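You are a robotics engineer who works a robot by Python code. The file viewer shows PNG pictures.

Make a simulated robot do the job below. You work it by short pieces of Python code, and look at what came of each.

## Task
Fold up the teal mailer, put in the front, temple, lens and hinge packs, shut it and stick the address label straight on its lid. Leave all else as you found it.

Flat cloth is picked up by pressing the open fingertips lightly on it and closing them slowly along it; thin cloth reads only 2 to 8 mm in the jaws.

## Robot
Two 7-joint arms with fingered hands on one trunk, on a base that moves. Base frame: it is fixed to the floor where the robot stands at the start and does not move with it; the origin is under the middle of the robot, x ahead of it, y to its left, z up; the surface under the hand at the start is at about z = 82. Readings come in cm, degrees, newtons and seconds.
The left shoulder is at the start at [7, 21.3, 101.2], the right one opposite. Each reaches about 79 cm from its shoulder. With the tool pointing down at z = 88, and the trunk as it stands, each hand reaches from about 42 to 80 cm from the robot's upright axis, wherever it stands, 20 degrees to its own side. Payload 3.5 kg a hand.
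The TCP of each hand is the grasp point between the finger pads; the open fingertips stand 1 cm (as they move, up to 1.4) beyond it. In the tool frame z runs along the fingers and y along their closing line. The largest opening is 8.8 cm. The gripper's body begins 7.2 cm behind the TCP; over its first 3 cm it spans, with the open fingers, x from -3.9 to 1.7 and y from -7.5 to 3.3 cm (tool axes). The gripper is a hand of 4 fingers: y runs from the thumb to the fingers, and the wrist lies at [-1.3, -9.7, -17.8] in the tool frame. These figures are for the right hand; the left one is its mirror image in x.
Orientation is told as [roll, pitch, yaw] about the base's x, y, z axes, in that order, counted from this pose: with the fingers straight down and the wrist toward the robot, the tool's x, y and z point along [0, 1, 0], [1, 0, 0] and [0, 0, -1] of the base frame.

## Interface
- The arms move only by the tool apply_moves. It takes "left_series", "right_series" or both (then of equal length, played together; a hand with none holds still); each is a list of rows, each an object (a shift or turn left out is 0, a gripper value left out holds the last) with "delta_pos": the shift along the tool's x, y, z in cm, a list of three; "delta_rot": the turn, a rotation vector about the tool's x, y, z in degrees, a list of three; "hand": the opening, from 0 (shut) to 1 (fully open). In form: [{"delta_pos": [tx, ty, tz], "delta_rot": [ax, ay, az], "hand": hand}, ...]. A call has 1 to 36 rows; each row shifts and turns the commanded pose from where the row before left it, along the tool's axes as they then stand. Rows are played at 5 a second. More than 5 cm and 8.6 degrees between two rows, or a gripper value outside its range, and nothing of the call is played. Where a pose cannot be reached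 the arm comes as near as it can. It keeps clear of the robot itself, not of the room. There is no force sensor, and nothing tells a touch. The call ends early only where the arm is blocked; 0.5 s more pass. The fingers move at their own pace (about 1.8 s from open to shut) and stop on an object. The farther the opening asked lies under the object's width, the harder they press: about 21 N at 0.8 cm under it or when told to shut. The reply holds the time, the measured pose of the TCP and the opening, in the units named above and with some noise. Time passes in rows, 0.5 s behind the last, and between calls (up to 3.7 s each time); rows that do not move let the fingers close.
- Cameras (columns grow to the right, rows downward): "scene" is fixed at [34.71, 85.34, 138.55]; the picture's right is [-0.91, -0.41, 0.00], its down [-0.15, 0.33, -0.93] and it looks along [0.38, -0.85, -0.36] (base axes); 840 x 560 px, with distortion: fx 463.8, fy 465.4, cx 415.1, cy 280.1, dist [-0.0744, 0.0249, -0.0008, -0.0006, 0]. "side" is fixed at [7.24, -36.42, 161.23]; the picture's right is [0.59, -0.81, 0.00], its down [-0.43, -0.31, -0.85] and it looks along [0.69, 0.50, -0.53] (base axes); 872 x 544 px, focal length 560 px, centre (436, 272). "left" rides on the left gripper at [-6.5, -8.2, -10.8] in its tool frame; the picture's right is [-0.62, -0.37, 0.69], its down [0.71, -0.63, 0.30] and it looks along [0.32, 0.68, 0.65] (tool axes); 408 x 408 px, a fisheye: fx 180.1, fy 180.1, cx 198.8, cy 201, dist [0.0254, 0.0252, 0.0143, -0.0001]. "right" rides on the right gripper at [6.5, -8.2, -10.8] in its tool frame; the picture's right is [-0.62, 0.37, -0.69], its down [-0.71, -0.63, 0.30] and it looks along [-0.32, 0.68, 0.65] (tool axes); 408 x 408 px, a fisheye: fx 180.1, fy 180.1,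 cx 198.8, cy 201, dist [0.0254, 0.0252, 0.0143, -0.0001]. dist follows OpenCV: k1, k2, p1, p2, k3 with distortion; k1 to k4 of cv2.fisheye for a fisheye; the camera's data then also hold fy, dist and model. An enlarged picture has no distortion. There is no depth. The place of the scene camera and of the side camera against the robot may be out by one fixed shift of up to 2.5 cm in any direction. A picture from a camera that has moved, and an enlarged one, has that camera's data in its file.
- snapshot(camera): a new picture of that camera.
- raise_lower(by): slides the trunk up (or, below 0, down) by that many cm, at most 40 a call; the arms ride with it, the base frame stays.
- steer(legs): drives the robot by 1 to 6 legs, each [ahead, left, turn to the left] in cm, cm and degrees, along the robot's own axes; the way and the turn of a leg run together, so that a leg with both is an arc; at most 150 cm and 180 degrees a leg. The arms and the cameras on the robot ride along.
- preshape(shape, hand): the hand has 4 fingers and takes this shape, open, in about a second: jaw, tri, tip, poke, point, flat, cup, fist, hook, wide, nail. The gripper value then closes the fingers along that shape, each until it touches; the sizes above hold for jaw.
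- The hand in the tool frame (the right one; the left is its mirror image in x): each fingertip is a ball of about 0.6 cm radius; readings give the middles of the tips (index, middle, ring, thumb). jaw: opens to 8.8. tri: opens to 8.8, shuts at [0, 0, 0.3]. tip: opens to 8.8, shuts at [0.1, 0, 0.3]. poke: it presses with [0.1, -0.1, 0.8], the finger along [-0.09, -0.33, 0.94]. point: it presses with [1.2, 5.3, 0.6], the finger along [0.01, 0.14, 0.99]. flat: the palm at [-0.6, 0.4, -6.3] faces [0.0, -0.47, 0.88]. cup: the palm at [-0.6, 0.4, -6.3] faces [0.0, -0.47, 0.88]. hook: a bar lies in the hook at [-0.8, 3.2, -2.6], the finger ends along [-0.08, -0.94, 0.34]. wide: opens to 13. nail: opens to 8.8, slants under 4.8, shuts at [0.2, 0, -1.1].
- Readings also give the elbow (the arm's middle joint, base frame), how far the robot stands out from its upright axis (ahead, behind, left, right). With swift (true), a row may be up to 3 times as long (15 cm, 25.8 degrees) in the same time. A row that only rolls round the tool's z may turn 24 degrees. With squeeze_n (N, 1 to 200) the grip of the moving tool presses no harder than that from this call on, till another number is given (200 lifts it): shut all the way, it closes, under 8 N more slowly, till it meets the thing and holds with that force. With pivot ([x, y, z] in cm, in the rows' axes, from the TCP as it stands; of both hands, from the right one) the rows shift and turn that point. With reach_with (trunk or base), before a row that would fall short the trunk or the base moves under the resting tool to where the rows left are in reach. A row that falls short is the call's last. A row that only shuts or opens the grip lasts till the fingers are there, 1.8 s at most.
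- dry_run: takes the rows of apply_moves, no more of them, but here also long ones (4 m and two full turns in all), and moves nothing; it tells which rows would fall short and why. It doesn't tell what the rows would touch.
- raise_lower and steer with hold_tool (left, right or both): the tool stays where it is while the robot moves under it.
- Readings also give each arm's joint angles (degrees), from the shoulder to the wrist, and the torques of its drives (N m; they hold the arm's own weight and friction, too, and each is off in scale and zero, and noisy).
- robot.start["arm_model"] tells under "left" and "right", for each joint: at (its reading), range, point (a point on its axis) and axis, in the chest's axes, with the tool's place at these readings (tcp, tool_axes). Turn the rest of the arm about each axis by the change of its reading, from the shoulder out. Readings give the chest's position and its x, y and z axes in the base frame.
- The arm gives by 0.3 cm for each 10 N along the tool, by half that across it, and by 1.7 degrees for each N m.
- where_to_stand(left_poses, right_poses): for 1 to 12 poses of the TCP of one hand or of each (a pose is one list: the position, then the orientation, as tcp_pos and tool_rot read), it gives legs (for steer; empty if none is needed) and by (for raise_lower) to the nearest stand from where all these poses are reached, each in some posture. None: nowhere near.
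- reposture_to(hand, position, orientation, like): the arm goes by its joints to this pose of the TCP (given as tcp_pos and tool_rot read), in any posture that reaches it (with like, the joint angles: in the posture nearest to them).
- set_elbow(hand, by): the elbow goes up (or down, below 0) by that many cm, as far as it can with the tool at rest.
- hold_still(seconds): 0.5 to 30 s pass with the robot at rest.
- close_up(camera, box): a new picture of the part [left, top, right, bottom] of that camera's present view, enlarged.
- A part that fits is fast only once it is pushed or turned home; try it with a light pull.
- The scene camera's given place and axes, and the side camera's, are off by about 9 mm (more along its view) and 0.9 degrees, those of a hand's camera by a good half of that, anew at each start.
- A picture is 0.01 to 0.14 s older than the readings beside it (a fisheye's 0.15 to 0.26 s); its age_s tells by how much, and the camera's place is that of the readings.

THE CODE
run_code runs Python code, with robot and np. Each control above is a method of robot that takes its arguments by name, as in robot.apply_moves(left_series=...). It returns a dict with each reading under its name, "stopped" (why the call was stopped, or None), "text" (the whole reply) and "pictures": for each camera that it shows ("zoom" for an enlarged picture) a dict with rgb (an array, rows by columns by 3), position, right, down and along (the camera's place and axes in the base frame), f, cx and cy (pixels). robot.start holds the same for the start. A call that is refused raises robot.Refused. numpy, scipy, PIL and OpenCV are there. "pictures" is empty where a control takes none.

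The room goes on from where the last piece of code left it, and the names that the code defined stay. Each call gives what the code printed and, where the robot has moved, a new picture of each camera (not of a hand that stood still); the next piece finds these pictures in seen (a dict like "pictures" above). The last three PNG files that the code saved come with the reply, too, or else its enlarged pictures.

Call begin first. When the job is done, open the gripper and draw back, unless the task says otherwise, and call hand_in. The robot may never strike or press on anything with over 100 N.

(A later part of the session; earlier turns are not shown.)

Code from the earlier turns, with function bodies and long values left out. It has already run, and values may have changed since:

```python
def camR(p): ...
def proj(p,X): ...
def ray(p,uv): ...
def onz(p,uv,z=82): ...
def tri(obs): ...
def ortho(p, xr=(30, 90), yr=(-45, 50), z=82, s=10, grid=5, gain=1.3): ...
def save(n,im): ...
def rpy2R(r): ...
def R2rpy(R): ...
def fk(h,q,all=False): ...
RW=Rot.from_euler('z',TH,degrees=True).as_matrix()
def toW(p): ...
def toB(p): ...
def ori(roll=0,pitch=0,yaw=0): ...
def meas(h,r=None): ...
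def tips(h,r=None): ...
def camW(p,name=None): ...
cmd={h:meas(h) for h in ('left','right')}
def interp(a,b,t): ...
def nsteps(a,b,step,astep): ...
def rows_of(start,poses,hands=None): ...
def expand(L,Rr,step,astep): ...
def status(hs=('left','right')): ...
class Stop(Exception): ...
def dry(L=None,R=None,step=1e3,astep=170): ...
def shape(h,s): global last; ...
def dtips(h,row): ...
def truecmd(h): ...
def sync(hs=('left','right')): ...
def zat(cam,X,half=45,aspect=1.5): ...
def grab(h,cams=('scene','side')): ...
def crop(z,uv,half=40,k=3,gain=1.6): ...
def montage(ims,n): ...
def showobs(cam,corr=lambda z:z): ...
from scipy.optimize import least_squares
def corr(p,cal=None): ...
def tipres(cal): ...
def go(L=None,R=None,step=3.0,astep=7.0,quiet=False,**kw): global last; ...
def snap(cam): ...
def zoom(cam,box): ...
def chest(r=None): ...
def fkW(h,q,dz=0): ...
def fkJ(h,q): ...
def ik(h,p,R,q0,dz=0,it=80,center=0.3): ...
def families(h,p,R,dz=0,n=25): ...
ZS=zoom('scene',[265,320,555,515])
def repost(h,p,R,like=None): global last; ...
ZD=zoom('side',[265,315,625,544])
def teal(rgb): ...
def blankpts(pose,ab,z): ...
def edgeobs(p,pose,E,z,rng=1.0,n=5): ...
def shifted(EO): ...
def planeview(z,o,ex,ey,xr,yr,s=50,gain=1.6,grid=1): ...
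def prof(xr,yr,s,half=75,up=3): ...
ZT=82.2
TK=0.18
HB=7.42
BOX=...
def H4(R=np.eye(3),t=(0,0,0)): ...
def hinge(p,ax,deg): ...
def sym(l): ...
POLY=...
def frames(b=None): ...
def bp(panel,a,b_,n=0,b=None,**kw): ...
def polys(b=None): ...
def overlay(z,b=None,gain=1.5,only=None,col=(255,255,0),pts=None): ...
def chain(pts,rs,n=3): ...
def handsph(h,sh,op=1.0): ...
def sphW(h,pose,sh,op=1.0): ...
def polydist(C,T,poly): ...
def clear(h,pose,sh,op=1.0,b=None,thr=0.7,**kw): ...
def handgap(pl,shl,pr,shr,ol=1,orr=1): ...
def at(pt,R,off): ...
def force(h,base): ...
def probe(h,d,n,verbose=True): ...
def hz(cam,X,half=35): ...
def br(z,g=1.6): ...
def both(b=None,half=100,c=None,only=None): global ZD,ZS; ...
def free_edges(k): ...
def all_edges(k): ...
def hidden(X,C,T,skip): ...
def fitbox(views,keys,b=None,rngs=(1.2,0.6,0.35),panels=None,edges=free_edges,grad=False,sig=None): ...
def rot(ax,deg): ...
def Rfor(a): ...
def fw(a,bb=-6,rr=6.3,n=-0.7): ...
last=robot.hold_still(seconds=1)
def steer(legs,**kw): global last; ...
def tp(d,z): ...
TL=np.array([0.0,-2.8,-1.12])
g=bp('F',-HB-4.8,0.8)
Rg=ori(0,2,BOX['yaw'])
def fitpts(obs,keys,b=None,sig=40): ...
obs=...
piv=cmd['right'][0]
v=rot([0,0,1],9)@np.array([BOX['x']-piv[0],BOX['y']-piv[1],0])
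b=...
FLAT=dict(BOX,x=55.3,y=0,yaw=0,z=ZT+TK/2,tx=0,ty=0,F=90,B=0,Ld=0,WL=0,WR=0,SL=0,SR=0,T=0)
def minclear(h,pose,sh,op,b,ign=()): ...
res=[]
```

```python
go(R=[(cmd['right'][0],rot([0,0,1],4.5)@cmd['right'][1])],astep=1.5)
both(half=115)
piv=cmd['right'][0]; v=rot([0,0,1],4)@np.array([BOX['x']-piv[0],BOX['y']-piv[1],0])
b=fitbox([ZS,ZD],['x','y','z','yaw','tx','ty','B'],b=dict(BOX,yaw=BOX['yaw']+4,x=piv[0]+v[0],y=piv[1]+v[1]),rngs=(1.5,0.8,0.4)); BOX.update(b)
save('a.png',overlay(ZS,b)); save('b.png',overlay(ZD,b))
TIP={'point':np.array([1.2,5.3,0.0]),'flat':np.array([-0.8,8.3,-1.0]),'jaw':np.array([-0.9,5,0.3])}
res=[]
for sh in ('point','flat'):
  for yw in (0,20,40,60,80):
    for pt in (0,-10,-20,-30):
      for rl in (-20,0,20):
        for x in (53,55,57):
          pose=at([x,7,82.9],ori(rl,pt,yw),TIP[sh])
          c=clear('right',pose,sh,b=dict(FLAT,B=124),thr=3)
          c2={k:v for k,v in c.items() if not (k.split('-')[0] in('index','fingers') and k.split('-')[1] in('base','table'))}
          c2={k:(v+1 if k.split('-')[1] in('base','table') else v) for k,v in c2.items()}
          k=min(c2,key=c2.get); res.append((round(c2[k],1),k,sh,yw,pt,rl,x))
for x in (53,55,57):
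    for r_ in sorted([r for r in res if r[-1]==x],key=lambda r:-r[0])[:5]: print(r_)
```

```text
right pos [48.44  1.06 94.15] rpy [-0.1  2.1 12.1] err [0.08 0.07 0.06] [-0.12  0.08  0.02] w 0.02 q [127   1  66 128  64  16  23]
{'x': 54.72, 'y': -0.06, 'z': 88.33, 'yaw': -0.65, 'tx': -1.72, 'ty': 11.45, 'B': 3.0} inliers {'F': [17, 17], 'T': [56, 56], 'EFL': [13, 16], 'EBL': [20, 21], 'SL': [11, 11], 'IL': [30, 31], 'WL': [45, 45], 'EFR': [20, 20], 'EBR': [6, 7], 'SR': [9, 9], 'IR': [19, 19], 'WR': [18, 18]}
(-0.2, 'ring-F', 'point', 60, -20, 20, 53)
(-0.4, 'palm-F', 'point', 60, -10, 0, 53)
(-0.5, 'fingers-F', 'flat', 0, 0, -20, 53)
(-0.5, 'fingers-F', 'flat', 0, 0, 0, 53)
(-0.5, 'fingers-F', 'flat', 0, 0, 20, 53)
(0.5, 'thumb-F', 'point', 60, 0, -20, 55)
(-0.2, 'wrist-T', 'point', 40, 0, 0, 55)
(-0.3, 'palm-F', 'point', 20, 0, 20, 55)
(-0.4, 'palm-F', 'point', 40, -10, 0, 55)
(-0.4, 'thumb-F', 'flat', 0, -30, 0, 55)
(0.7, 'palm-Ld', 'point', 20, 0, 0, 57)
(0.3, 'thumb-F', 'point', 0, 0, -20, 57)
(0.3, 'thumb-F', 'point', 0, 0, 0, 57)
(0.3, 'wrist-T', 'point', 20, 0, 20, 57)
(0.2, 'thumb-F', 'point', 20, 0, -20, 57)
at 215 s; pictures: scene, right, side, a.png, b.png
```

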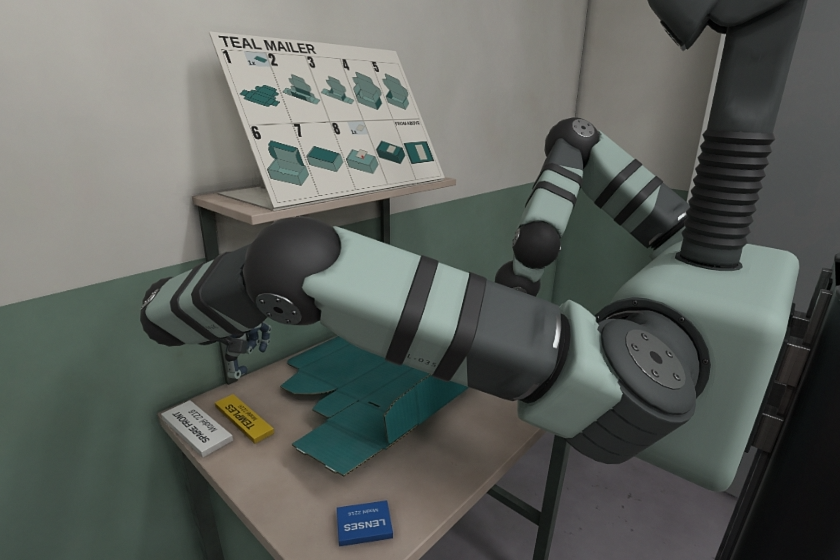

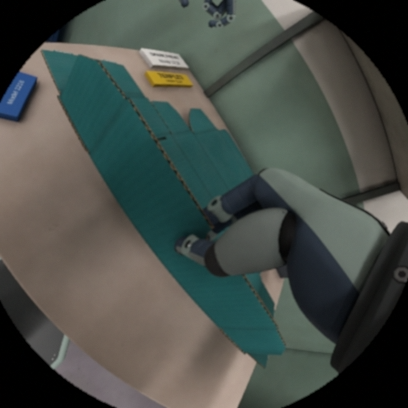

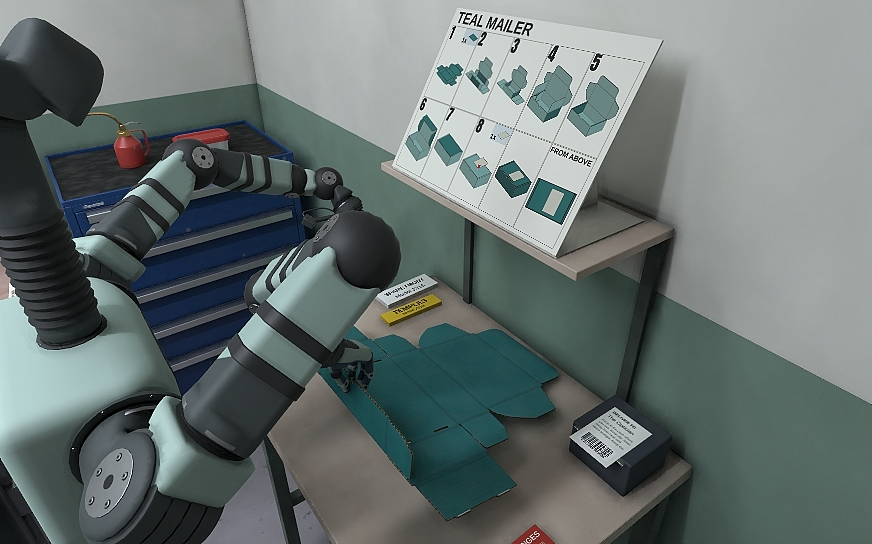

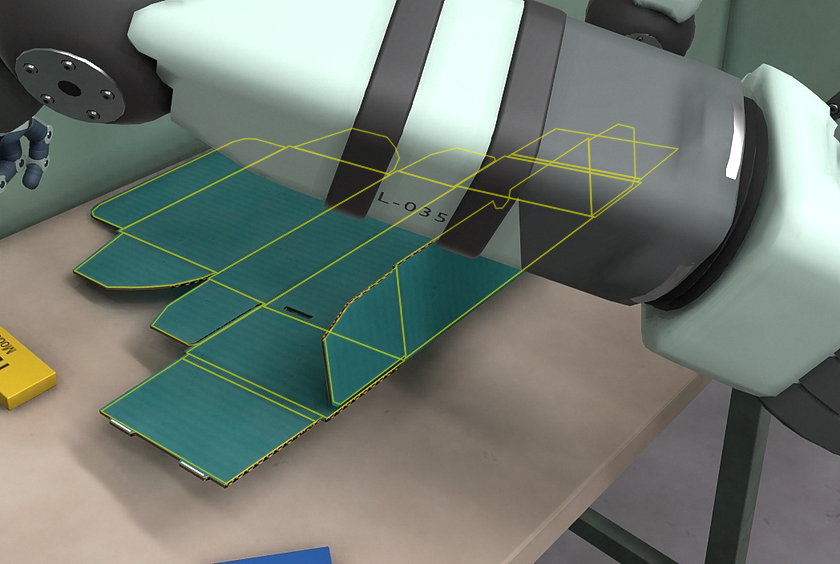

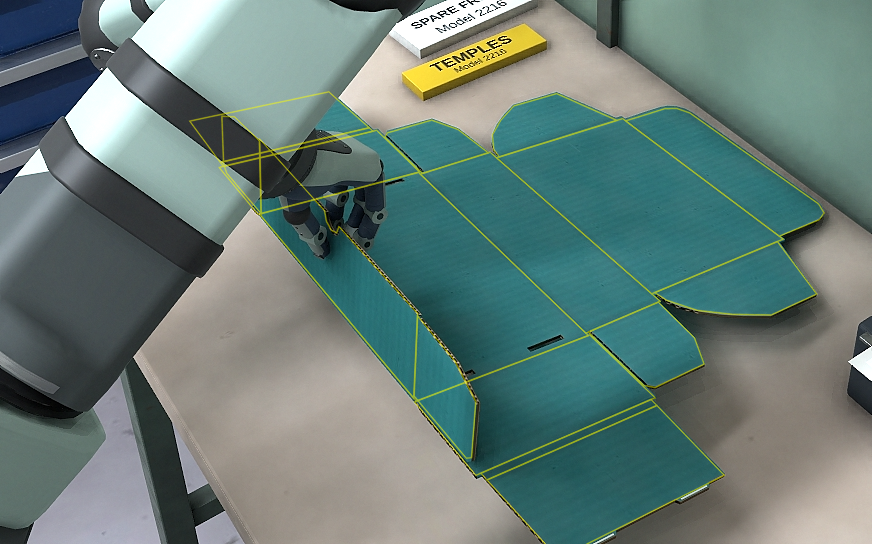

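```python
LOW=dict(FLAT,x=55.7,y=0.0,yaw=-0.6)
def stateB(a): return dict(LOW,B=a,WL=0.27*a,Ld=0.15*a)
def thumbB(a,R): return at(bp('WL',18.2,13.9,-0.72,b=stateB(a)),R,TL)
hold=at([57.3,7,82.9],ori(0,0,20),TIP['point'])
for yw,pt in ((-55,-18),(-70,-18),(-70,-28)):
    R_=ori(0,pt,yw); print(yw,pt)
    p0=at(np.r_[bp('WL',18.2,13.9,b=LOW)[:2],83.0],R_,TL)
    print(' lifted',clear('left',p0,'nail',b=BOX,thr=0.5))
    for a in (5,20,40,60):
        Rr=rot([0,1,0],-0.35*a)@R_; ps=thumbB(a,Rr)
        print(' ',a,clear('left',ps,'nail',b=stateB(a),thr=0.6),handgap(ps,'nail',hold,'point'),ik('left',ps[0],ps[1],last['left_joint angles'])[1:3])
```

```text
-55 -18
 lifted {'index-Ld': -0.4, 'index-WL': 0.2, 'curl-WL': 0.3, 'thumb-WL': -0.5, 'thumb-table': 0.1}
  5 {'index-Ld': 0.1, 'index-WL': 0.5, 'thumb-WL': -0.0, 'thumb-table': -0.3} (10.4, 'cam', 'index') (1.6374104586186506e-14, 42.01596191660081)
  20 {'index-Ld': -0.4, 'index-WL': 0.2, 'curl-WL': 0.1, 'thumb-WL': -0.1} (10.6, 'cam', 'index') (1.032500301884974e-14, 44.616223388856596)
  40 {'index-Ld': -0.6, 'curl-Ld': 0.2, 'index-WL': 0.2, 'curl-WL': -0.7, 'thumb-WL': -0.2} (10.4, 'cam', 'index') (2.426098250291358e-14, 48.15725169004172)
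  60 {'index-Ld': -0.7, 'curl-Ld': -0.4, 'palm-WL': 0.5, 'index-WL': 0.6, 'curl-WL': -0.7, 'thumb-WL': -0.2} (10.2, 'cam', 'palm') (9.197910587708342e-15, 47.785452798543396)
-70 -18
 lifted {'index-Ld': -0.6, 'curl-WL': 0.2, 'thumb-WL': -0.5, 'thumb-table': 0.1}
  5 {'index-Ld': 0.2, 'thumb-WL': 0.0, 'thumb-table': -0.3} (13.2, 'cam', 'index') (2.0533754513002366e-14, 30.608713018313367)
  20 {'index-Ld': -0.0, 'curl-WL': 0.2, 'thumb-WL': -0.0} (13.4, 'cam', 'index') (1.7482798703097897e-14, 43.23555460538184)
  40 {'index-Ld': -0.4, 'curl-Ld': -0.1, 'curl-WL': -0.7, 'thumb-WL': -0.2} (13.2, 'cam', 'index') (3.2206417491891444e-14, 46.88747209368499)
  60 {'index-Ld': -0.7, 'curl-Ld': -0.4, 'curl-WL': -0.6, 'thumb-WL': -0.3} (12.9, 'cam', 'palm') (2.2156395465613474e-14, 45.65334759878479)
-70 -28
 lifted {'index-Ld': 0.3, 'thumb-WL': -0.4, 'thumb-table': -0.2}
  5 {'thumb-WL': 0.1, 'thumb-table': -0.6} (13.6, 'cam', 'index') (2.2189016947384936e-14, 27.841141521910156)
  20 {'curl-WL': 0.5, 'thumb-WL': 0.0} (13.8, 'cam', 'index') (1.0029441680659504e-14, 41.63152701617831)
  40 {'index-Ld': 0.4, 'curl-WL': -0.4, 'thumb-WL': 0.0} (13.7, 'cam', 'index') (8.086321989119184e-15, 42.08527327206837)
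  60 {'index-Ld': -0.1, 'curl-Ld': 0.0, 'curl-WL': -0.6, 'thumb-WL': -0.1} (13.3, 'thumb', 'index') (1.6510412885008518e-14, 39.97207002829742)
at 215 s; pictures: none, as the robot has not moved
```

```python
def swung(th,hx,hy,yaw=0,F=90):
    b=dict(FLAT,ty=th,B=th,yaw=yaw,F=F,x=0,y=0,z=0); p=bp('base',HB,0,b=b)
    b.update(x=hx-p[0],y=hy-p[1],z=ZT+TK/2-p[2]); return b
def forearm_clear(h,pose,b,q0,dz=0):
    q,e,m,P=ik(h,pose[0],pose[1],q0,dz)
    C=np.linspace(P[3],P[5],10); T=frames(b)
    d=min((polydist(C,T[k],POLY[k])-4.6).min() for k in POLY)
    return round(float(d),1),round(e,1),round(m),np.round(q).astype(int)
HX,HY=54.0,-5.0
TPL=np.array([-1.15,5.2,0.0]); res=[]
for bb in (10,12.5):
 for xx in (3.5,4.5):
  for yw in (-90,-100,-110,-120):
    for pt in (0,-10,-20,-26):
      for rl in (-25,-12,0,12):
        pose=at([HX+xx,HY+bb,82.9],ori(rl,pt,yw),TPL)
        c=clear('left',pose,'point',b=swung(124,HX,HY),thr=3)
        c2={k:(v+0.6 if k.split('-')[1] in('B','table','EBL','Ld','WL') else v) for k,v in c.items() if not (k.split('-')[0]=='index' and k.split('-')[1] in('B','table','EBL','Ld','WL'))}
        k=min(c2,key=c2.get); res.append((round(c2[k],1),k,bb,xx,yw,pt,rl))
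for r_ in sorted(res,key=lambda r:-r[0])[:14]:
    _,_,bb,xx,yw,pt,rl=r_; pose=at([HX+xx,HY+bb,82.9],ori(rl,pt,yw),TPL)
    print(r_,forearm_clear('left',pose,swung(124,HX,HY),[100,40,30,60,-40,-40,-80]))
```

```text
(1.1, 'curl-table', 10, 4.5, -120, -26, 12) (-1.1, 0.0, 36, array([  76,   20,   46,   38,  -39,  -77, -101]))
(1.1, 'curl-table', 12.5, 4.5, -120, -26, 12) (0.9, 0.0, 35, array([  75,   22,   48,   37,  -37,  -80, -104]))
(1.0, 'ring-IL', 12.5, 4.5, -110, -20, 0) (0.8, 0.0, 43, array([ 83,  21,  35,  45, -40, -71, -90]))
(0.8, 'curl-table', 12.5, 3.5, -110, -20, -12) (-0.2, 0.0, 28, array([ 79,  16,  44,  34, -20, -87, -98]))
(0.8, 'curl-table', 12.5, 3.5, -120, -20, -12) (-1.6, 0.8, 16, array([  77,    8,   42,   21,    0,  -99, -119]))
(0.8, 'index-SL', 12.5, 3.5, -120, -20, 0) (0.1, 0.0, 31, array([  80,   17,   41,   36,  -29,  -84, -102]))
(0.8, 'curl-table', 12.5, 3.5, -120, -26, 0) (-0.6, 0.0, 22, array([  74,   15,   51,   27,  -15,  -93, -114]))
(0.8, 'curl-table', 12.5, 4.5, -100, -20, -12) (1.0, 0.0, 40, array([ 81,  22,  39,  43, -34, -75, -83]))
(0.8, 'curl-table', 12.5, 4.5, -110, -20, -12) (-0.1, 0.0, 23, array([  77,   13,   46,   26,  -10,  -92, -105]))
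(0.8, 'curl-table', 12.5, 4.5, -110, -26, 0) (1.0, 0.0, 35, array([ 76,  22,  47,  38, -33, -80, -96]))
(0.8, 'curl-table', 12.5, 4.5, -120, -26, 0) (-1.7, 0.1, 9, array([  71,    8,   51,   11,    0, -101, -127]))
(0.7, 'ring-IL', 12.5, 3.5, -100, -20, -12) (0.6, 0.0, 44, array([ 84,  23,  35,  48, -37, -71, -81]))
(0.7, 'index-SL', 12.5, 3.5, -110, -26, 0) (1.0, 0.0, 39, array([ 78,  24,  43,  43, -39, -76, -92]))
(0.7, 'curl-WL', 12.5, 4.5, -120, -20, -12) (-1.2, 1.5, 17, array([  78,    8,   42,   22,    0,  -98, -119]))
at 215 s; pictures: none, as the robot has not moved
```

```python
p0,R0_=cmd['right']
for dx,pt in ((-9,0),(-8,0),(-7,0),(-8,10)):
    Rn=rot([0,1,0],pt)@R0_
    print(dx,pt,dry(R=[(p0+[dx,-5.5,0],Rn),(p0+[dx,-5.5,-7],Rn),(p0+[dx+7,-5.5,5],rot([0,1,0],35)@R0_)]).split('\n')[0][:200])
for hx in (54,55,56):
    pose=at([hx+4.5,-5.5+12.5,82.9],ori(0,-22,-110),TPL); print(hx,dry(L=[pose]).split('\n')[0][:200])
```

```text
-9 0 right hand would fall short: row 1, 2, 3 (row 1: joint 4 at its end (1 is at the shoulder); short by 3.5 cm and 0.0 degrees; another posture of the arm reaches the last pose; with reach_with the robot
-8 0 right hand would fall short: row 1, 2 (row 1: joint 4 at its end (1 is at the shoulder); short by 2.9 cm and 0.0 degrees; another posture of the arm reaches the last pose; with reach_with the robot lo
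-7 0 right hand would fall short: row 1, 2 (row 1: joint 4 at its end (1 is at the shoulder); short by 2.2 cm and 0.0 degrees; another posture of the arm reaches the last pose; with reach_with the robot lo
-8 10 right hand would fall short: row 1 (row 1: joint 4 at its end (1 is at the shoulder); short by 0.7 cm and 1.0 degrees; another posture of the arm reaches the last pose; with reach_with the robot looks
54 every row is in reach
55 every row is in reach
56 every row is in reach
at 215 s; pictures: scene, side
```

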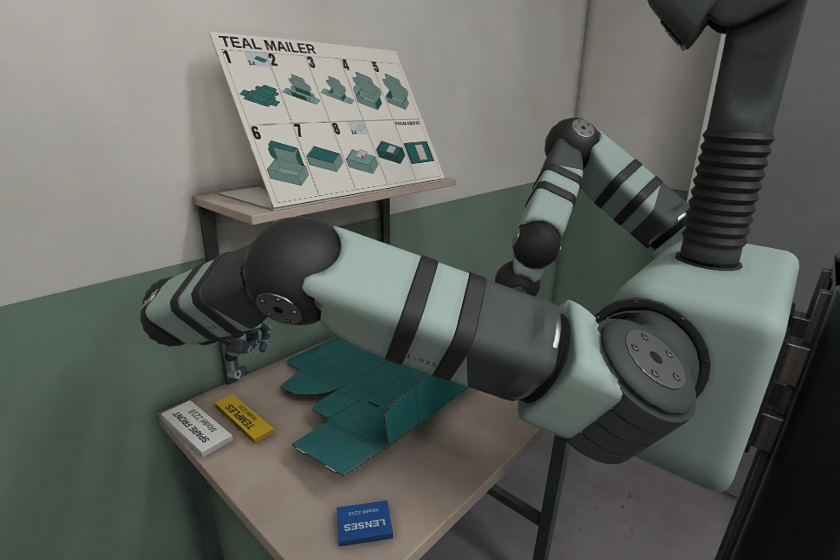

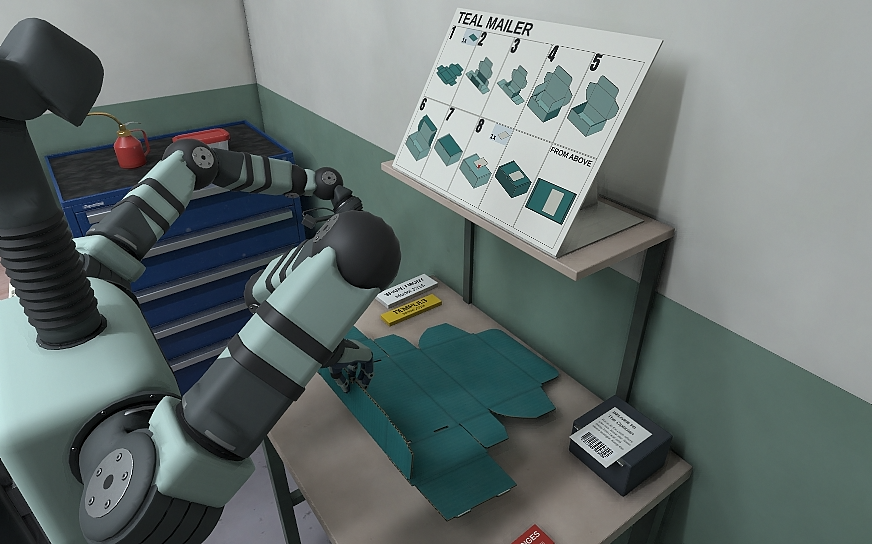

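```python
CH=None
def chest(r=None):
    if CH is not None: return CH
    r=r or last
    return toW(r['chest position']), RW.T@np.array(r['chest axes']).T
HX,HY=63.0,0.0
hl=at([HX+4.5,HY+12.5,82.9],ori(0,-22,-110),TPL)
def pushS(th,R,r=13.3,bb=6,tip=np.array([-0.9,8.3,-1.0])): return at(bp('base',HB-r,bb,-0.7,b=swung(th,HX,HY)),R,tip)
for cx,cy,cz,hd in [(10,0,115,-15),(13,0,115,-15),(13,3,113,-20),(12,4,113,-25),(14,4,115,-25)]:
    CH=(np.array([cx,cy,cz],float),rot([0,0,1],hd))
    o=[forearm_clear('left',hl,swung(124,HX,HY),[100,40,30,60,-40,-40,-80])]
    for ps in [(p0,R0_),(p0-[0,0,7],R0_),pushS(25,ori(0,-25,60)),pushS(122,ori(0,0,30))]:
        q,e,m,P=ik('right',ps[0],ps[1],last['right_joint angles']); o.append((round(e,1),round(m)))
    print(cx,cy,cz,hd,o)
CH=None
```

```text
10 0 115 -15 [(-1.5, 0.7, 16, array([  72,   33,   56,   18,    0,  -95, -125])), (0.0, 15), (0.0, 12), (0.0, 27), (0.0, 18)]
13 0 115 -15 [(0.1, 0.0, 29, array([  75,   42,   50,   35,  -28,  -86, -103])), (0.0, 13), (0.0, 10), (0.0, 21), (0.0, 20)]
13 3 113 -20 [(0.8, 0.0, 39, array([ 83,  49,  38,  49, -42, -76, -91])), (0.0, 17), (0.0, 13), (0.0, 21), (0.0, 19)]
12 4 113 -25 [(0.9, 0.0, 40, array([ 84,  55,  37,  51, -43, -75, -91])), (0.0, 16), (0.0, 13), (0.0, 26), (0.0, 14)]
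14 4 115 -25 [(1.1, 0.0, 39, array([ 85,  55,  30,  56, -45, -70, -93])), (0.0, 14), (0.0, 12), (0.0, 25), (0.0, 16)]
at 215 s; pictures: none, as the robot has not moved
```

```python
go(R=[(p0+[0.1,0,-6.95],R0_)],L=[([63,30,96],ori(0,-10,-80))],step=1.0)
both(half=110); b=fitbox([ZS,ZD],['x','y','yaw','F'],b=dict(FLAT,x=55.7,y=0,yaw=-0.6),rngs=(1.5,0.8,0.4)); BOX.update(b)
steer([[2.5,3,0],[0,0,-22]],hold_tool='both')
shape('left','point')
both(half=110); b=fitbox([ZS,ZD],['x','y','yaw','F'],rngs=(1.5,0.8,0.4)); BOX.update(b)
```

```text
left pos [62.91 30.13 96.08] rpy [  0.1 -10.3 -80. ] err [-0.09  0.13  0.08] [-0.28 -0.15  0.02] w 4.39 q [123  40   4  69 -41 -60 -76]
right pos [48.38  0.99 87.13] rpy [ 0.1  2.  12.1] err [-0.08 -0.01 -0.01] [0.1  0.02 0.01] w 0.02 q [118  -4  58 124  61  27  24]
{'x': 55.24, 'y': 0.24, 'yaw': 1.09, 'F': 95.7} inliers {'F': [27, 27], 'T': [23, 23], 'EFL': [13, 20], 'EBL': [25, 26], 'SL': [1, 10], 'IL': [13, 25], 'WL': [41, 46], 'EFR': [13, 19], 'EBR': [13, 13], 'SR': [1, 8], 'IR': [8, 8], 'WR': [21, 23]}
None [22.62, 30.48, -40.2] [ 12.31   2.43 115.08]
left pos [63.44 29.48 95.99] rpy [  0.  -10.1 -81. ] err [-0.04  0.08 -0.02] [ 0.1  -0.04 -0.01] w 4.39 q [163  50 -47  97 -40 -51 -90]
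right pos [48.38  0.52 87.22] rpy [ 0.1  2.1 11.4] err [-0.09  0.1  -0.03] [-0.01 -0.04  0.08] w 0.02 q [115 -14  64 115  54  26   4]
left point [[-1.15, 5.43, -0.09], [0.84, -0.67, -4.29], [2.16, -0.93, -4.88], [-1.57, 2.81, -2.24]] None
{'x': 55.19, 'y': -0.3, 'yaw': 1.2, 'F': 96.15} inliers {'F': [27, 27], 'T': [30, 30], 'EFL': [13, 20], 'EBL': [21, 26], 'SL': [1, 10], 'IL': [8, 21], 'WL': [30, 44], 'EFR': [8, 17], 'EBR': [25, 25], 'SR': [1, 8], 'WR': [45, 45], 'IR': [8, 8]}
at 225 s; pictures: scene, right, left, side, a.png, b.png
```

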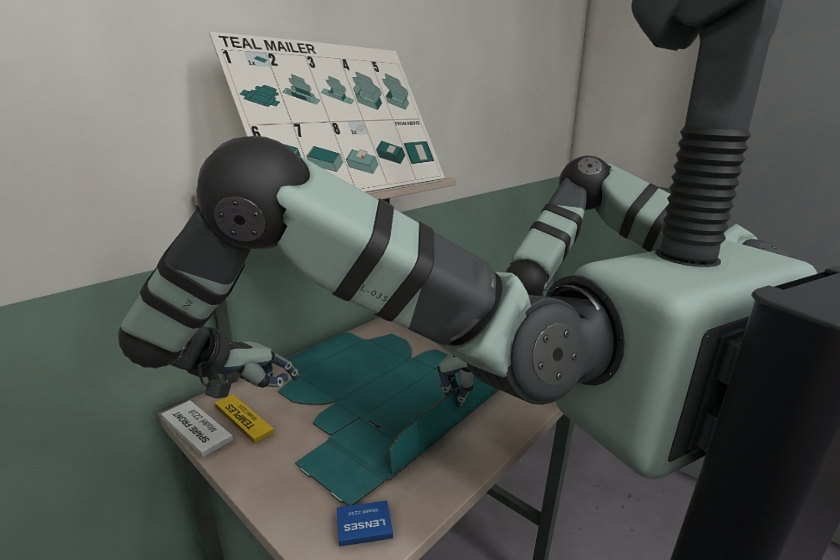

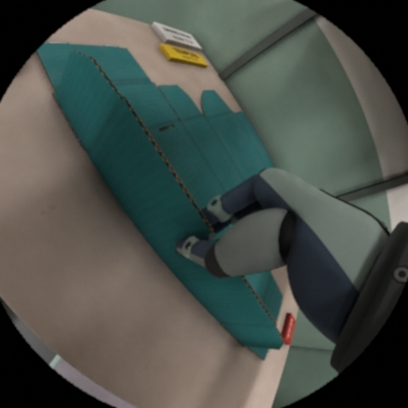

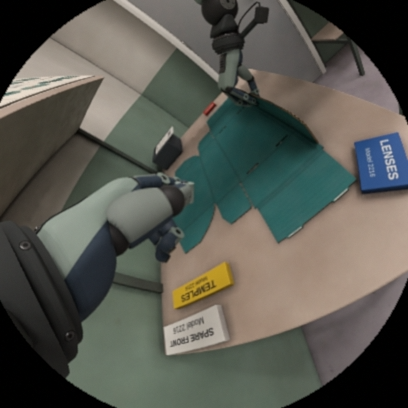

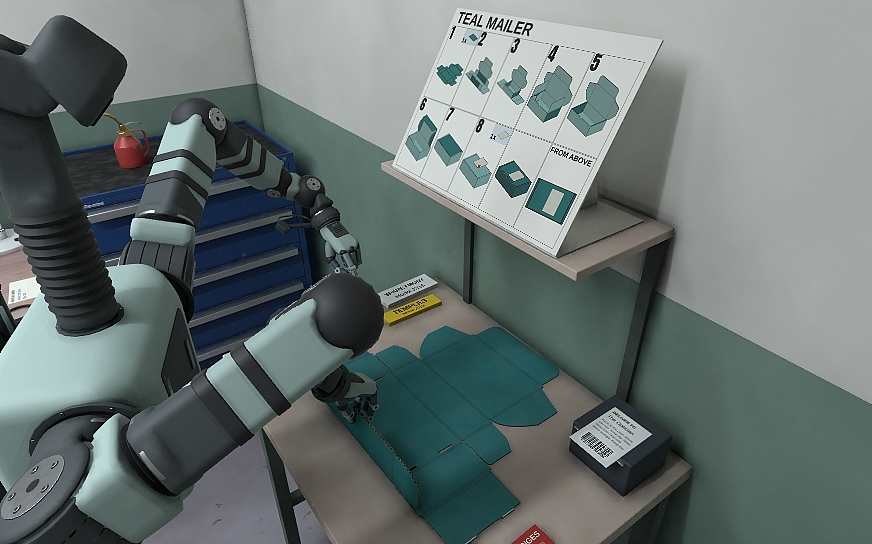

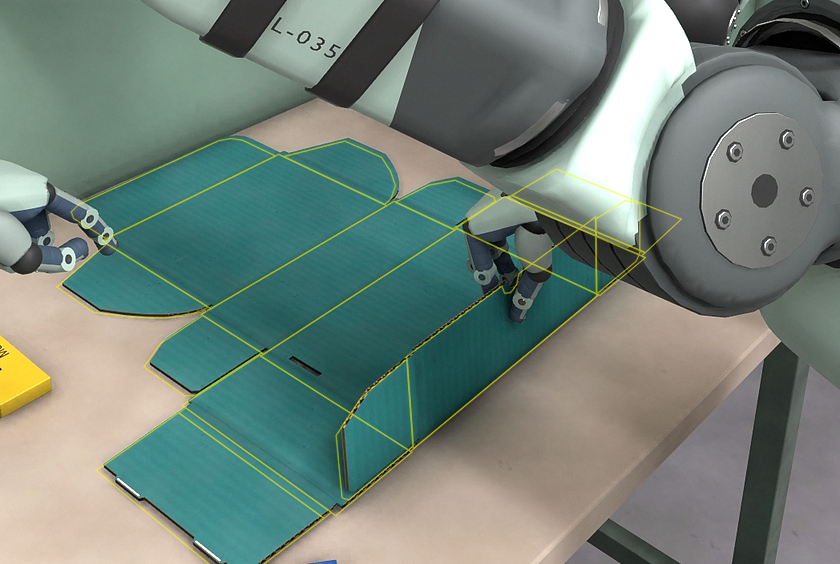

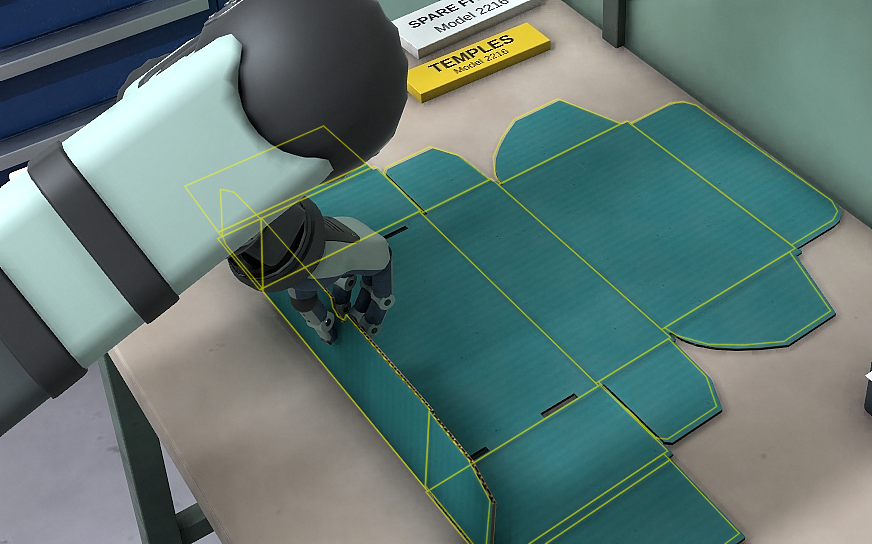

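```python
b=fitbox([ZS,ZD],['x','y','z','yaw','tx','ty','F','B'],rngs=(0.8,0.5,0.35)); BOX.update(b)
TPL=np.array([-1.15,5.35,-0.05])
hp=bp('EBL',HB+4.3,12.4); hl=at([hp[0],hp[1],82.8],ori(0,-22,-110),TPL)
print(hp,dry(L=[(hl[0]+[0,3,8],hl[1]),hl]).split('\n')[0],last['left_elbow'])
go(L=[(hl[0]+[0,3,8],hl[1]),(hl[0]+[0,0,1.0],hl[1])])
print(toW(last['left_elbow']),tips('left'))
probe('left',[0,0,-0.4],4)
```

```text
{'x': 55.2, 'y': -0.33, 'z': 82.53, 'yaw': 1.25, 'tx': 0.07, 'ty': 2.05, 'F': 91.72, 'B': 2.05} inliers {'F': [26, 26], 'T': [26, 26], 'EFL': [16, 18], 'EBL': [21, 25], 'SL': [10, 10], 'IL': [20, 20], 'WL': [30, 44], 'EFR': [20, 20], 'EBR': [24, 25], 'SR': [7, 7], 'WR': [40, 43], 'IR': [8, 8]}
[66.64 12.32 82.28] every row is in reach [62.34, 56.05, 131.43]
left pos [69.41 16.69 81.91] rpy [   0.   -21.9 -110. ] err [-0.    0.11  0.16] [ 0.09 -0.03 -0.  ] w 8.06 q [ 84  54  37  52 -36 -76 -99]
[ 52.13  33.36 110.87] [[66.6  12.59 83.82]
 [70.95 18.62 86.13]
 [72.33 18.57 86.45]
 [67.41 15.65 84.89]]
cmd [69.41 16.57 81.35] err [ 0.    0.12 -0.02] F [ 1. -1. -0.] tipz [83.24 85.55 85.88 84.31] df [0. 0. 0. 0.]
cmd [69.41 16.57 80.95] err [ 0.05 -0.06  0.06] F [ 2. -1. -1.] tipz [82.92 85.23 85.55 83.99] df [0. 0. 0. 0.]
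cmd [69.41 16.57 80.55] err [-0.08  0.    0.09] F [ 1. -2.  2.] tipz [82.76 84.85 85.17 83.63] df [0.21 0.   0.   0.  ]
cmd [69.41 16.57 80.15] err [0.12 0.04 0.5 ] F [ 1. -0.  6.] tipz [82.74 84.86 85.17 83.8 ] df [0.28 0.   0.   0.18]
at 230 s; pictures: scene, left, side
```

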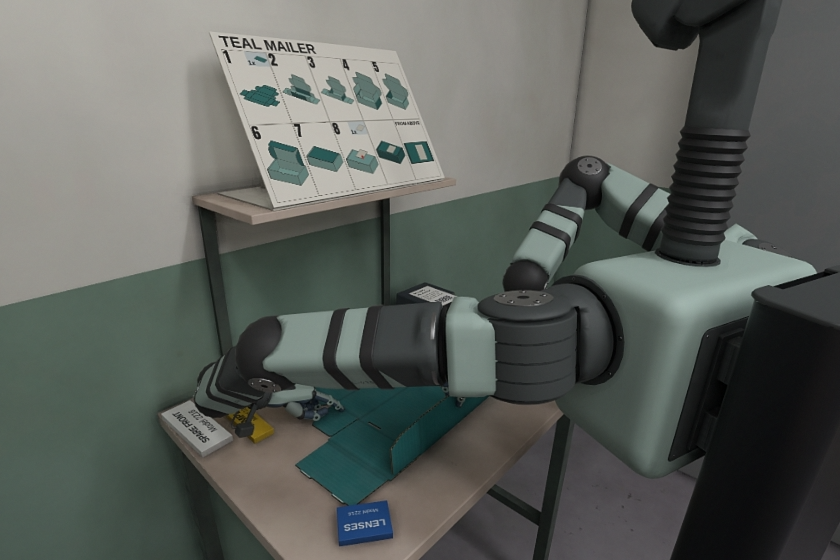

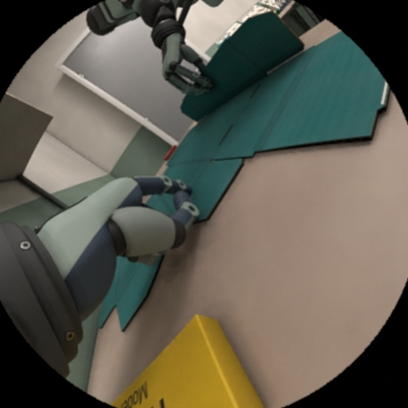

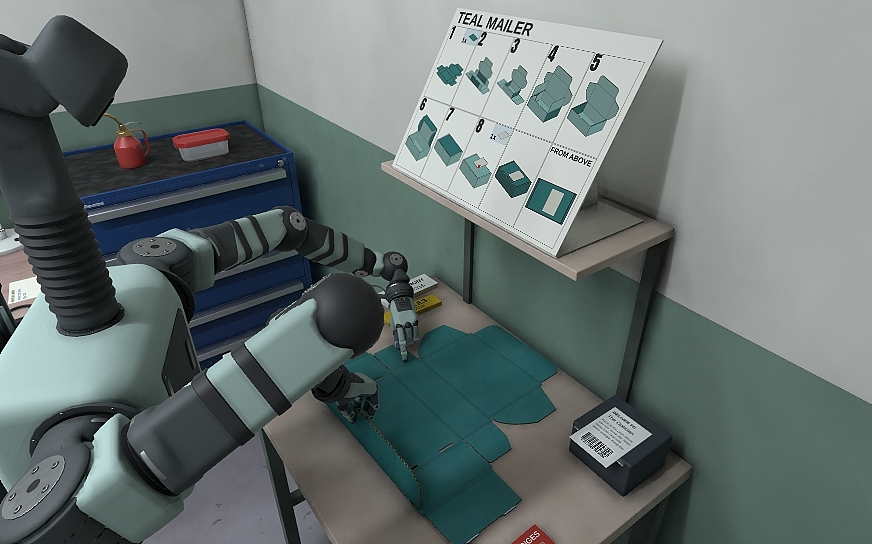

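```python
probe('left',[0,0,-0.3],1)
hg=bp('base',HB,0); hax=rot([0,0,1],BOX['yaw'])@np.array([0,1.,0]); hg[2]=82.15
p1,R1_=cmd['right']
def sw(d): 
    return (hg+rot(hax,d)@(p1-hg), rot(hax,0.85*d)@R1_)
path=[sw(d) for d in np.arange(4,47,4.2)]
print(hg,dry(R=path).split('\n')[0])
go(R=path,step=1.2); status(['left'])
HX,HY=hg[0],hg[1]
both(half=110,b=swung(48,HX,HY,BOX['yaw']))
b=fitbox([ZS,ZD],['x','y','z','yaw','tx','ty','F','B','Ld'],b=swung(48,HX,HY,BOX['yaw']),rngs=(1.2,0.6,0.35))
```

```text
cmd [69.41 16.57 79.85] err [0.03 0.17 0.55] F [-1.  1.  5.] tipz [82.63 84.6  84.92 83.78] df [0.13 0.   0.   0.24]
[62.61 -0.17 82.15] right hand would fall short: row 10, 11 (row 10: joint 2 at its end (1 is at the shoulder); short by 0.9 cm and 3.0 degrees; no clear posture reaches the last pose from here; it does with the base 7.1 cm ahead and 7.1 to the left; it does with the tool turned by [11.0, -1.0, -10.0] degrees about the base axes; with reach_with the robot looks for a place from which the rows are in reach)
NOTE ["right hand out of reach, approached as far as the arm can: row 10 (row 10: the arm can't take that pose from this posture; short by 1.0 cm and 3.0 degrees)"]
STOPPED None
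right pos [54.41  0.43 94.93] rpy [ 6.5 34.  13.5] err [-2.03 -0.16 -0.93] [ 0.06 -6.68  0.15] w 0.02 q [118 -21  64  68  57 -37 -26]
Traceback (most recent call last):
  File "code57", line 9, in <module>
    go(R=path,step=1.2); status(['left'])
    ~~^^^^^^^^^^^^^^^^^
  File "code17", line 14, in go
    print('STOPPED',r['stopped']); status(out.keys()); sync(out.keys()); raise Stop()
                                                                         ^^^^^^^^^^^^
Stop
at 233 s; pictures: scene, right, side
```

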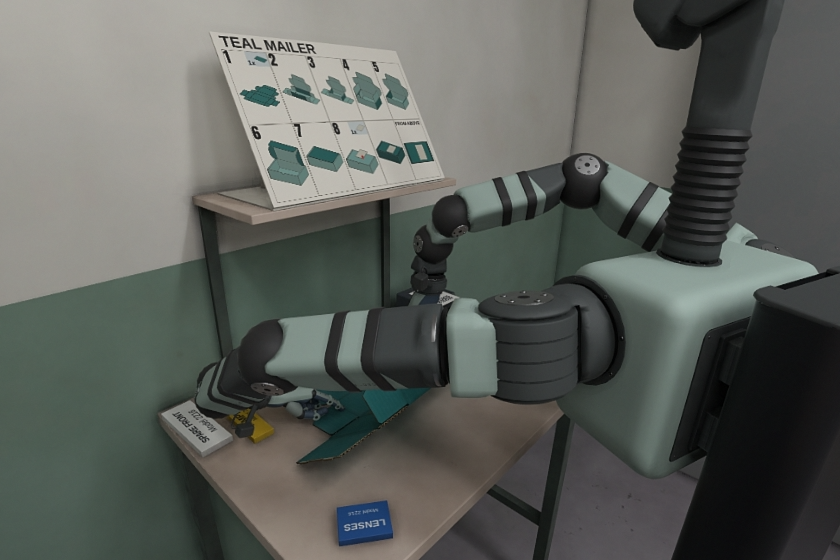

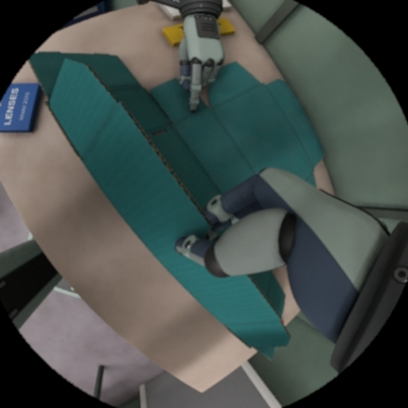

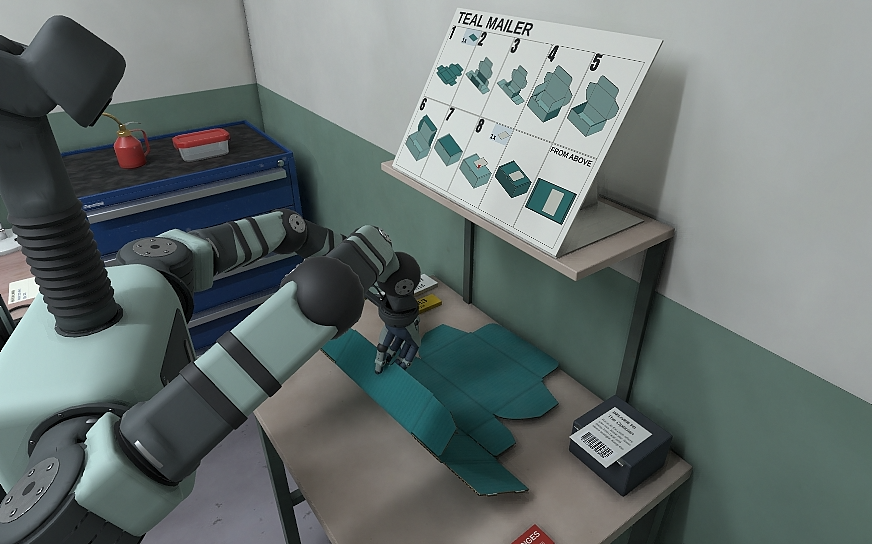

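```python
def gos(L=None,R=None,**kw):
    t=dry(L,R,step=1e3) if max(len(L or []),len(R or []))<=36 else 'every row is in reach'
    if not t.startswith('every row'):
        print('NOT MOVED:',t.split('fingertips')[0][:500]); raise Stop()
    return go(L,R,**kw)
HX,HY=hg[0],hg[1]
both(half=110,b=swung(42,HX,HY,BOX['yaw'])); zr=snap('right')
b=fitbox([ZS,ZD],['x','y','z','yaw','tx','ty','F','B','Ld'],b=swung(42,HX,HY,BOX['yaw']),rngs=(1.5,0.8,0.35))
save('a.png',overlay(ZS,b)); save('b.png',overlay(ZD,b)); print(bp('base',HB,0,b=b),tips('left'))
```

```text
{'x': 57.01, 'y': -0.42, 'z': 87.64, 'yaw': 2.39, 'tx': -2.0, 'ty': 36.57, 'F': 90.81, 'B': 34.11, 'Ld': 2.38} inliers {'EFL': [4, 14], 'EBL': [7, 7], 'SL': [15, 15], 'IL': [32, 33], 'F': [11, 11], 'T': [9, 9], 'WL': [17, 17], 'EFR': [0, 7], 'EBR': [10, 10], 'SR': [9, 9], 'IR': [26, 26], 'WR': [16, 16]}
[62.96 -0.17 83.22] [[66.65 12.43 82.72]
 [71.04 18.52 84.86]
 [72.43 18.47 85.18]
 [67.54 15.74 83.72]]
at 233 s; pictures: a.png, b.png
```

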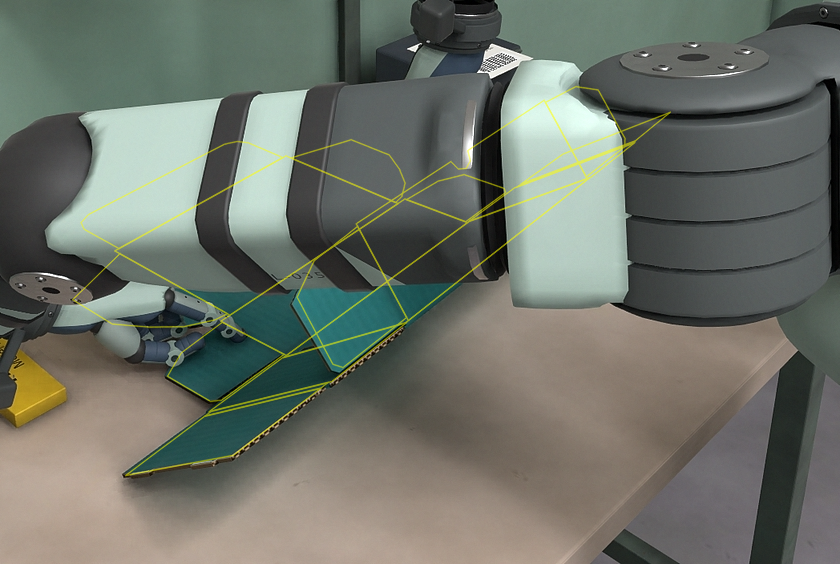

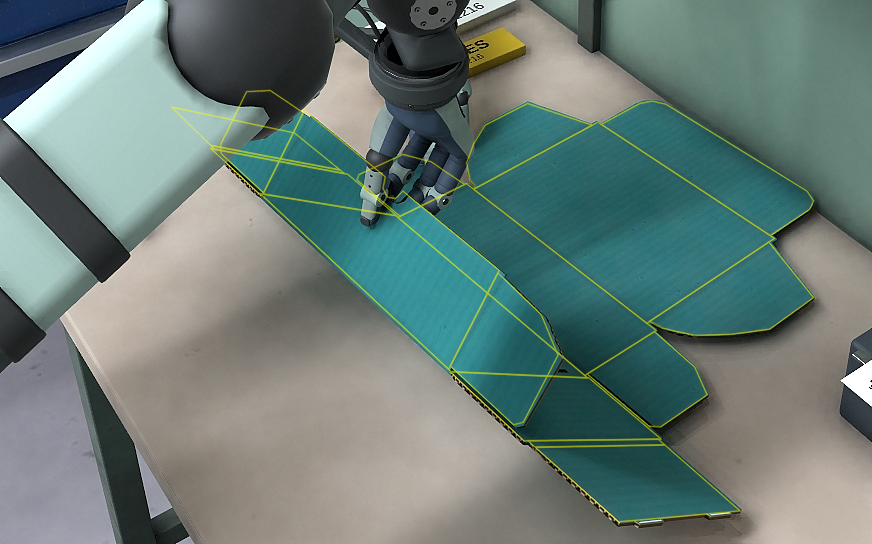

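```python
BOX.update(b)
go(R=[sw(d) for d in (34,30,26,23)],step=1.2)
go(R=[(None,None,0.45)],quiet=True)
Rn=cmd['right'][1]
gos(R=[(cmd['right'][0]-Rn[:,2]*6,None),([44,-4,99],ori(0,0,40))])
shape('right','flat')
both(half=110,b=swung(20,HX,HY,BOX['yaw']))
b=fitbox([ZS,ZD],['x','y','z','yaw','tx','ty','F','B','Ld'],b=swung(20,HX,HY,BOX['yaw']),rngs=(1.5,0.8,0.35)); BOX.update(b)
save('a.png',overlay(ZS,b)); save('b.png',overlay(ZD,b)); hg=bp('base',HB,0); print(hg); HX,HY=hg[:2]; YW=BOX['yaw']
res=[]; S124=swung(124,HX,HY,YW); S0=swung(0,HX,HY,YW)
for bb in (10,11):
 for xx in (4.3,5.0):
  for yw in (-100,-110,-120):
    for pt in (-12,-20,-26):
      for rl in (-12,0,12):
        pose=at(np.r_[bp('B',HB+xx,bb,b=S0)[:2],82.8],ori(rl,pt,yw),TPL)
        c=clear('left',pose,'point',b=S124,thr=3)
        c2={k:(v+0.8 if k.split('-')[1] in('B','table','EBL','Ld','WL') else v) for k,v in c.items() if not (k.split('-')[0]=='index' and k.split('-')[1] in('B','table','EBL','Ld','WL'))}
        k=min(c2,key=c2.get); res.append((round(c2[k],1),k,bb,xx,yw,pt,rl))
for r_ in sorted(res,key=lambda r:-r[0])[:12]:
    _,_,bb,xx,yw,pt,rl=r_; pose=at(np.r_[bp('B',HB+xx,bb,b=S0)[:2],82.8],ori(rl,pt,yw),TPL)
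    print(r_,forearm_clear('left',pose,S124,last['left_joint angles']))
```

```text
right pos [51.5   0.68 92.41] rpy [ 4.  21.6 12. ] err [-0.08  0.19  0.05] [ 0.21  0.28 -0.17] w 0.02 q [117 -12  70  94  55 -10 -13]
right pos [43.98 -4.06 99.04] rpy [-0.1 -0.2 39.9] err [-0.02 -0.06  0.04] [ 0.05 -0.22 -0.1 ] w 3.92 q [125  16  76 133  43  10 -32]
right flat [[0.87, 7.71, -1.59], [-0.85, 8.41, -1.06], [-2.67, 7.74, -1.46], [3.99, 4.37, -3.72]] None
{'x': 55.48, 'y': -0.34, 'z': 83.54, 'yaw': 2.75, 'tx': 0.27, 'ty': 8.46, 'F': 90.93, 'B': 7.89, 'Ld': 0.35} inliers {'F': [9, 17], 'EFL': [7, 18], 'EBL': [9, 12], 'SL': [9, 9], 'IL': [9, 25], 'T': [17, 17], 'WL': [23, 23], 'EFR': [18, 20], 'EBR': [13, 13], 'SR': [9, 9], 'IR': [8, 8], 'WR': [22, 22]}
[62.81  0.01 82.45]
(1.1, 'thumb-EBL', 10, 4.3, -120, -26, 12) (-1.5, 0.0, 34, array([  70,   50,   54,   41,  -41,  -81, -105]))
(1.1, 'thumb-EBL', 11, 4.3, -120, -26, 12) (-0.8, 0.0, 32, array([  69,   51,   56,   40,  -40,  -83, -106]))
(1.1, 'thumb-EBL', 11, 5.0, -110, -26, 12) (0.3, 0.0, 37, array([  76,   56,   43,   52,  -47,  -67, -100]))
(1.1, 'curl-table', 11, 5.0, -120, -26, 12) (-0.7, 0.0, 30, array([  68,   49,   59,   37,  -36,  -85, -108]))
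(1.0, 'curl-WL', 10, 5.0, -120, -26, 12) (-1.4, 0.0, 32, array([  69,   48,   58,   38,  -37,  -83, -107]))
(0.8, 'curl-table', 11, 4.3, -110, -26, 0) (-0.8, 0.0, 33, array([ 71,  51,  53,  42, -35, -82, -98]))
(0.8, 'cam-IL', 11, 5.0, -110, -20, 0) (0.1, 0.0, 39, array([ 80,  50,  39,  46, -39, -76, -95]))
(0.8, 'curl-WL', 11, 5.0, -110, -26, 0) (-0.7, 0.0, 31, array([  70,   50,   56,   39,  -31,  -84, -101]))
(0.7, 'palm-EFL', 11, 4.3, -120, -20, 12) (0.0, 0.0, 37, array([  81,   51,   36,   48,  -47,  -72, -102]))
(0.7, 'cam-IL', 11, 5.0, -100, -26, 0) (0.3, 0.0, 42, array([ 77,  56,  43,  53, -42, -67, -92]))
(0.6, 'curl-WL', 10, 4.3, -110, -26, 0) (-1.5, 0.0, 35, array([ 72,  50,  52,  43, -36, -80, -97]))
(0.6, 'curl-WL', 10, 4.3, -120, -26, 0) (-2.0, 0.0, 19, array([  70,   41,   58,   27,  -15,  -96, -117]))
at 240 s; pictures: scene, right, left, side, a.png, b.png
```

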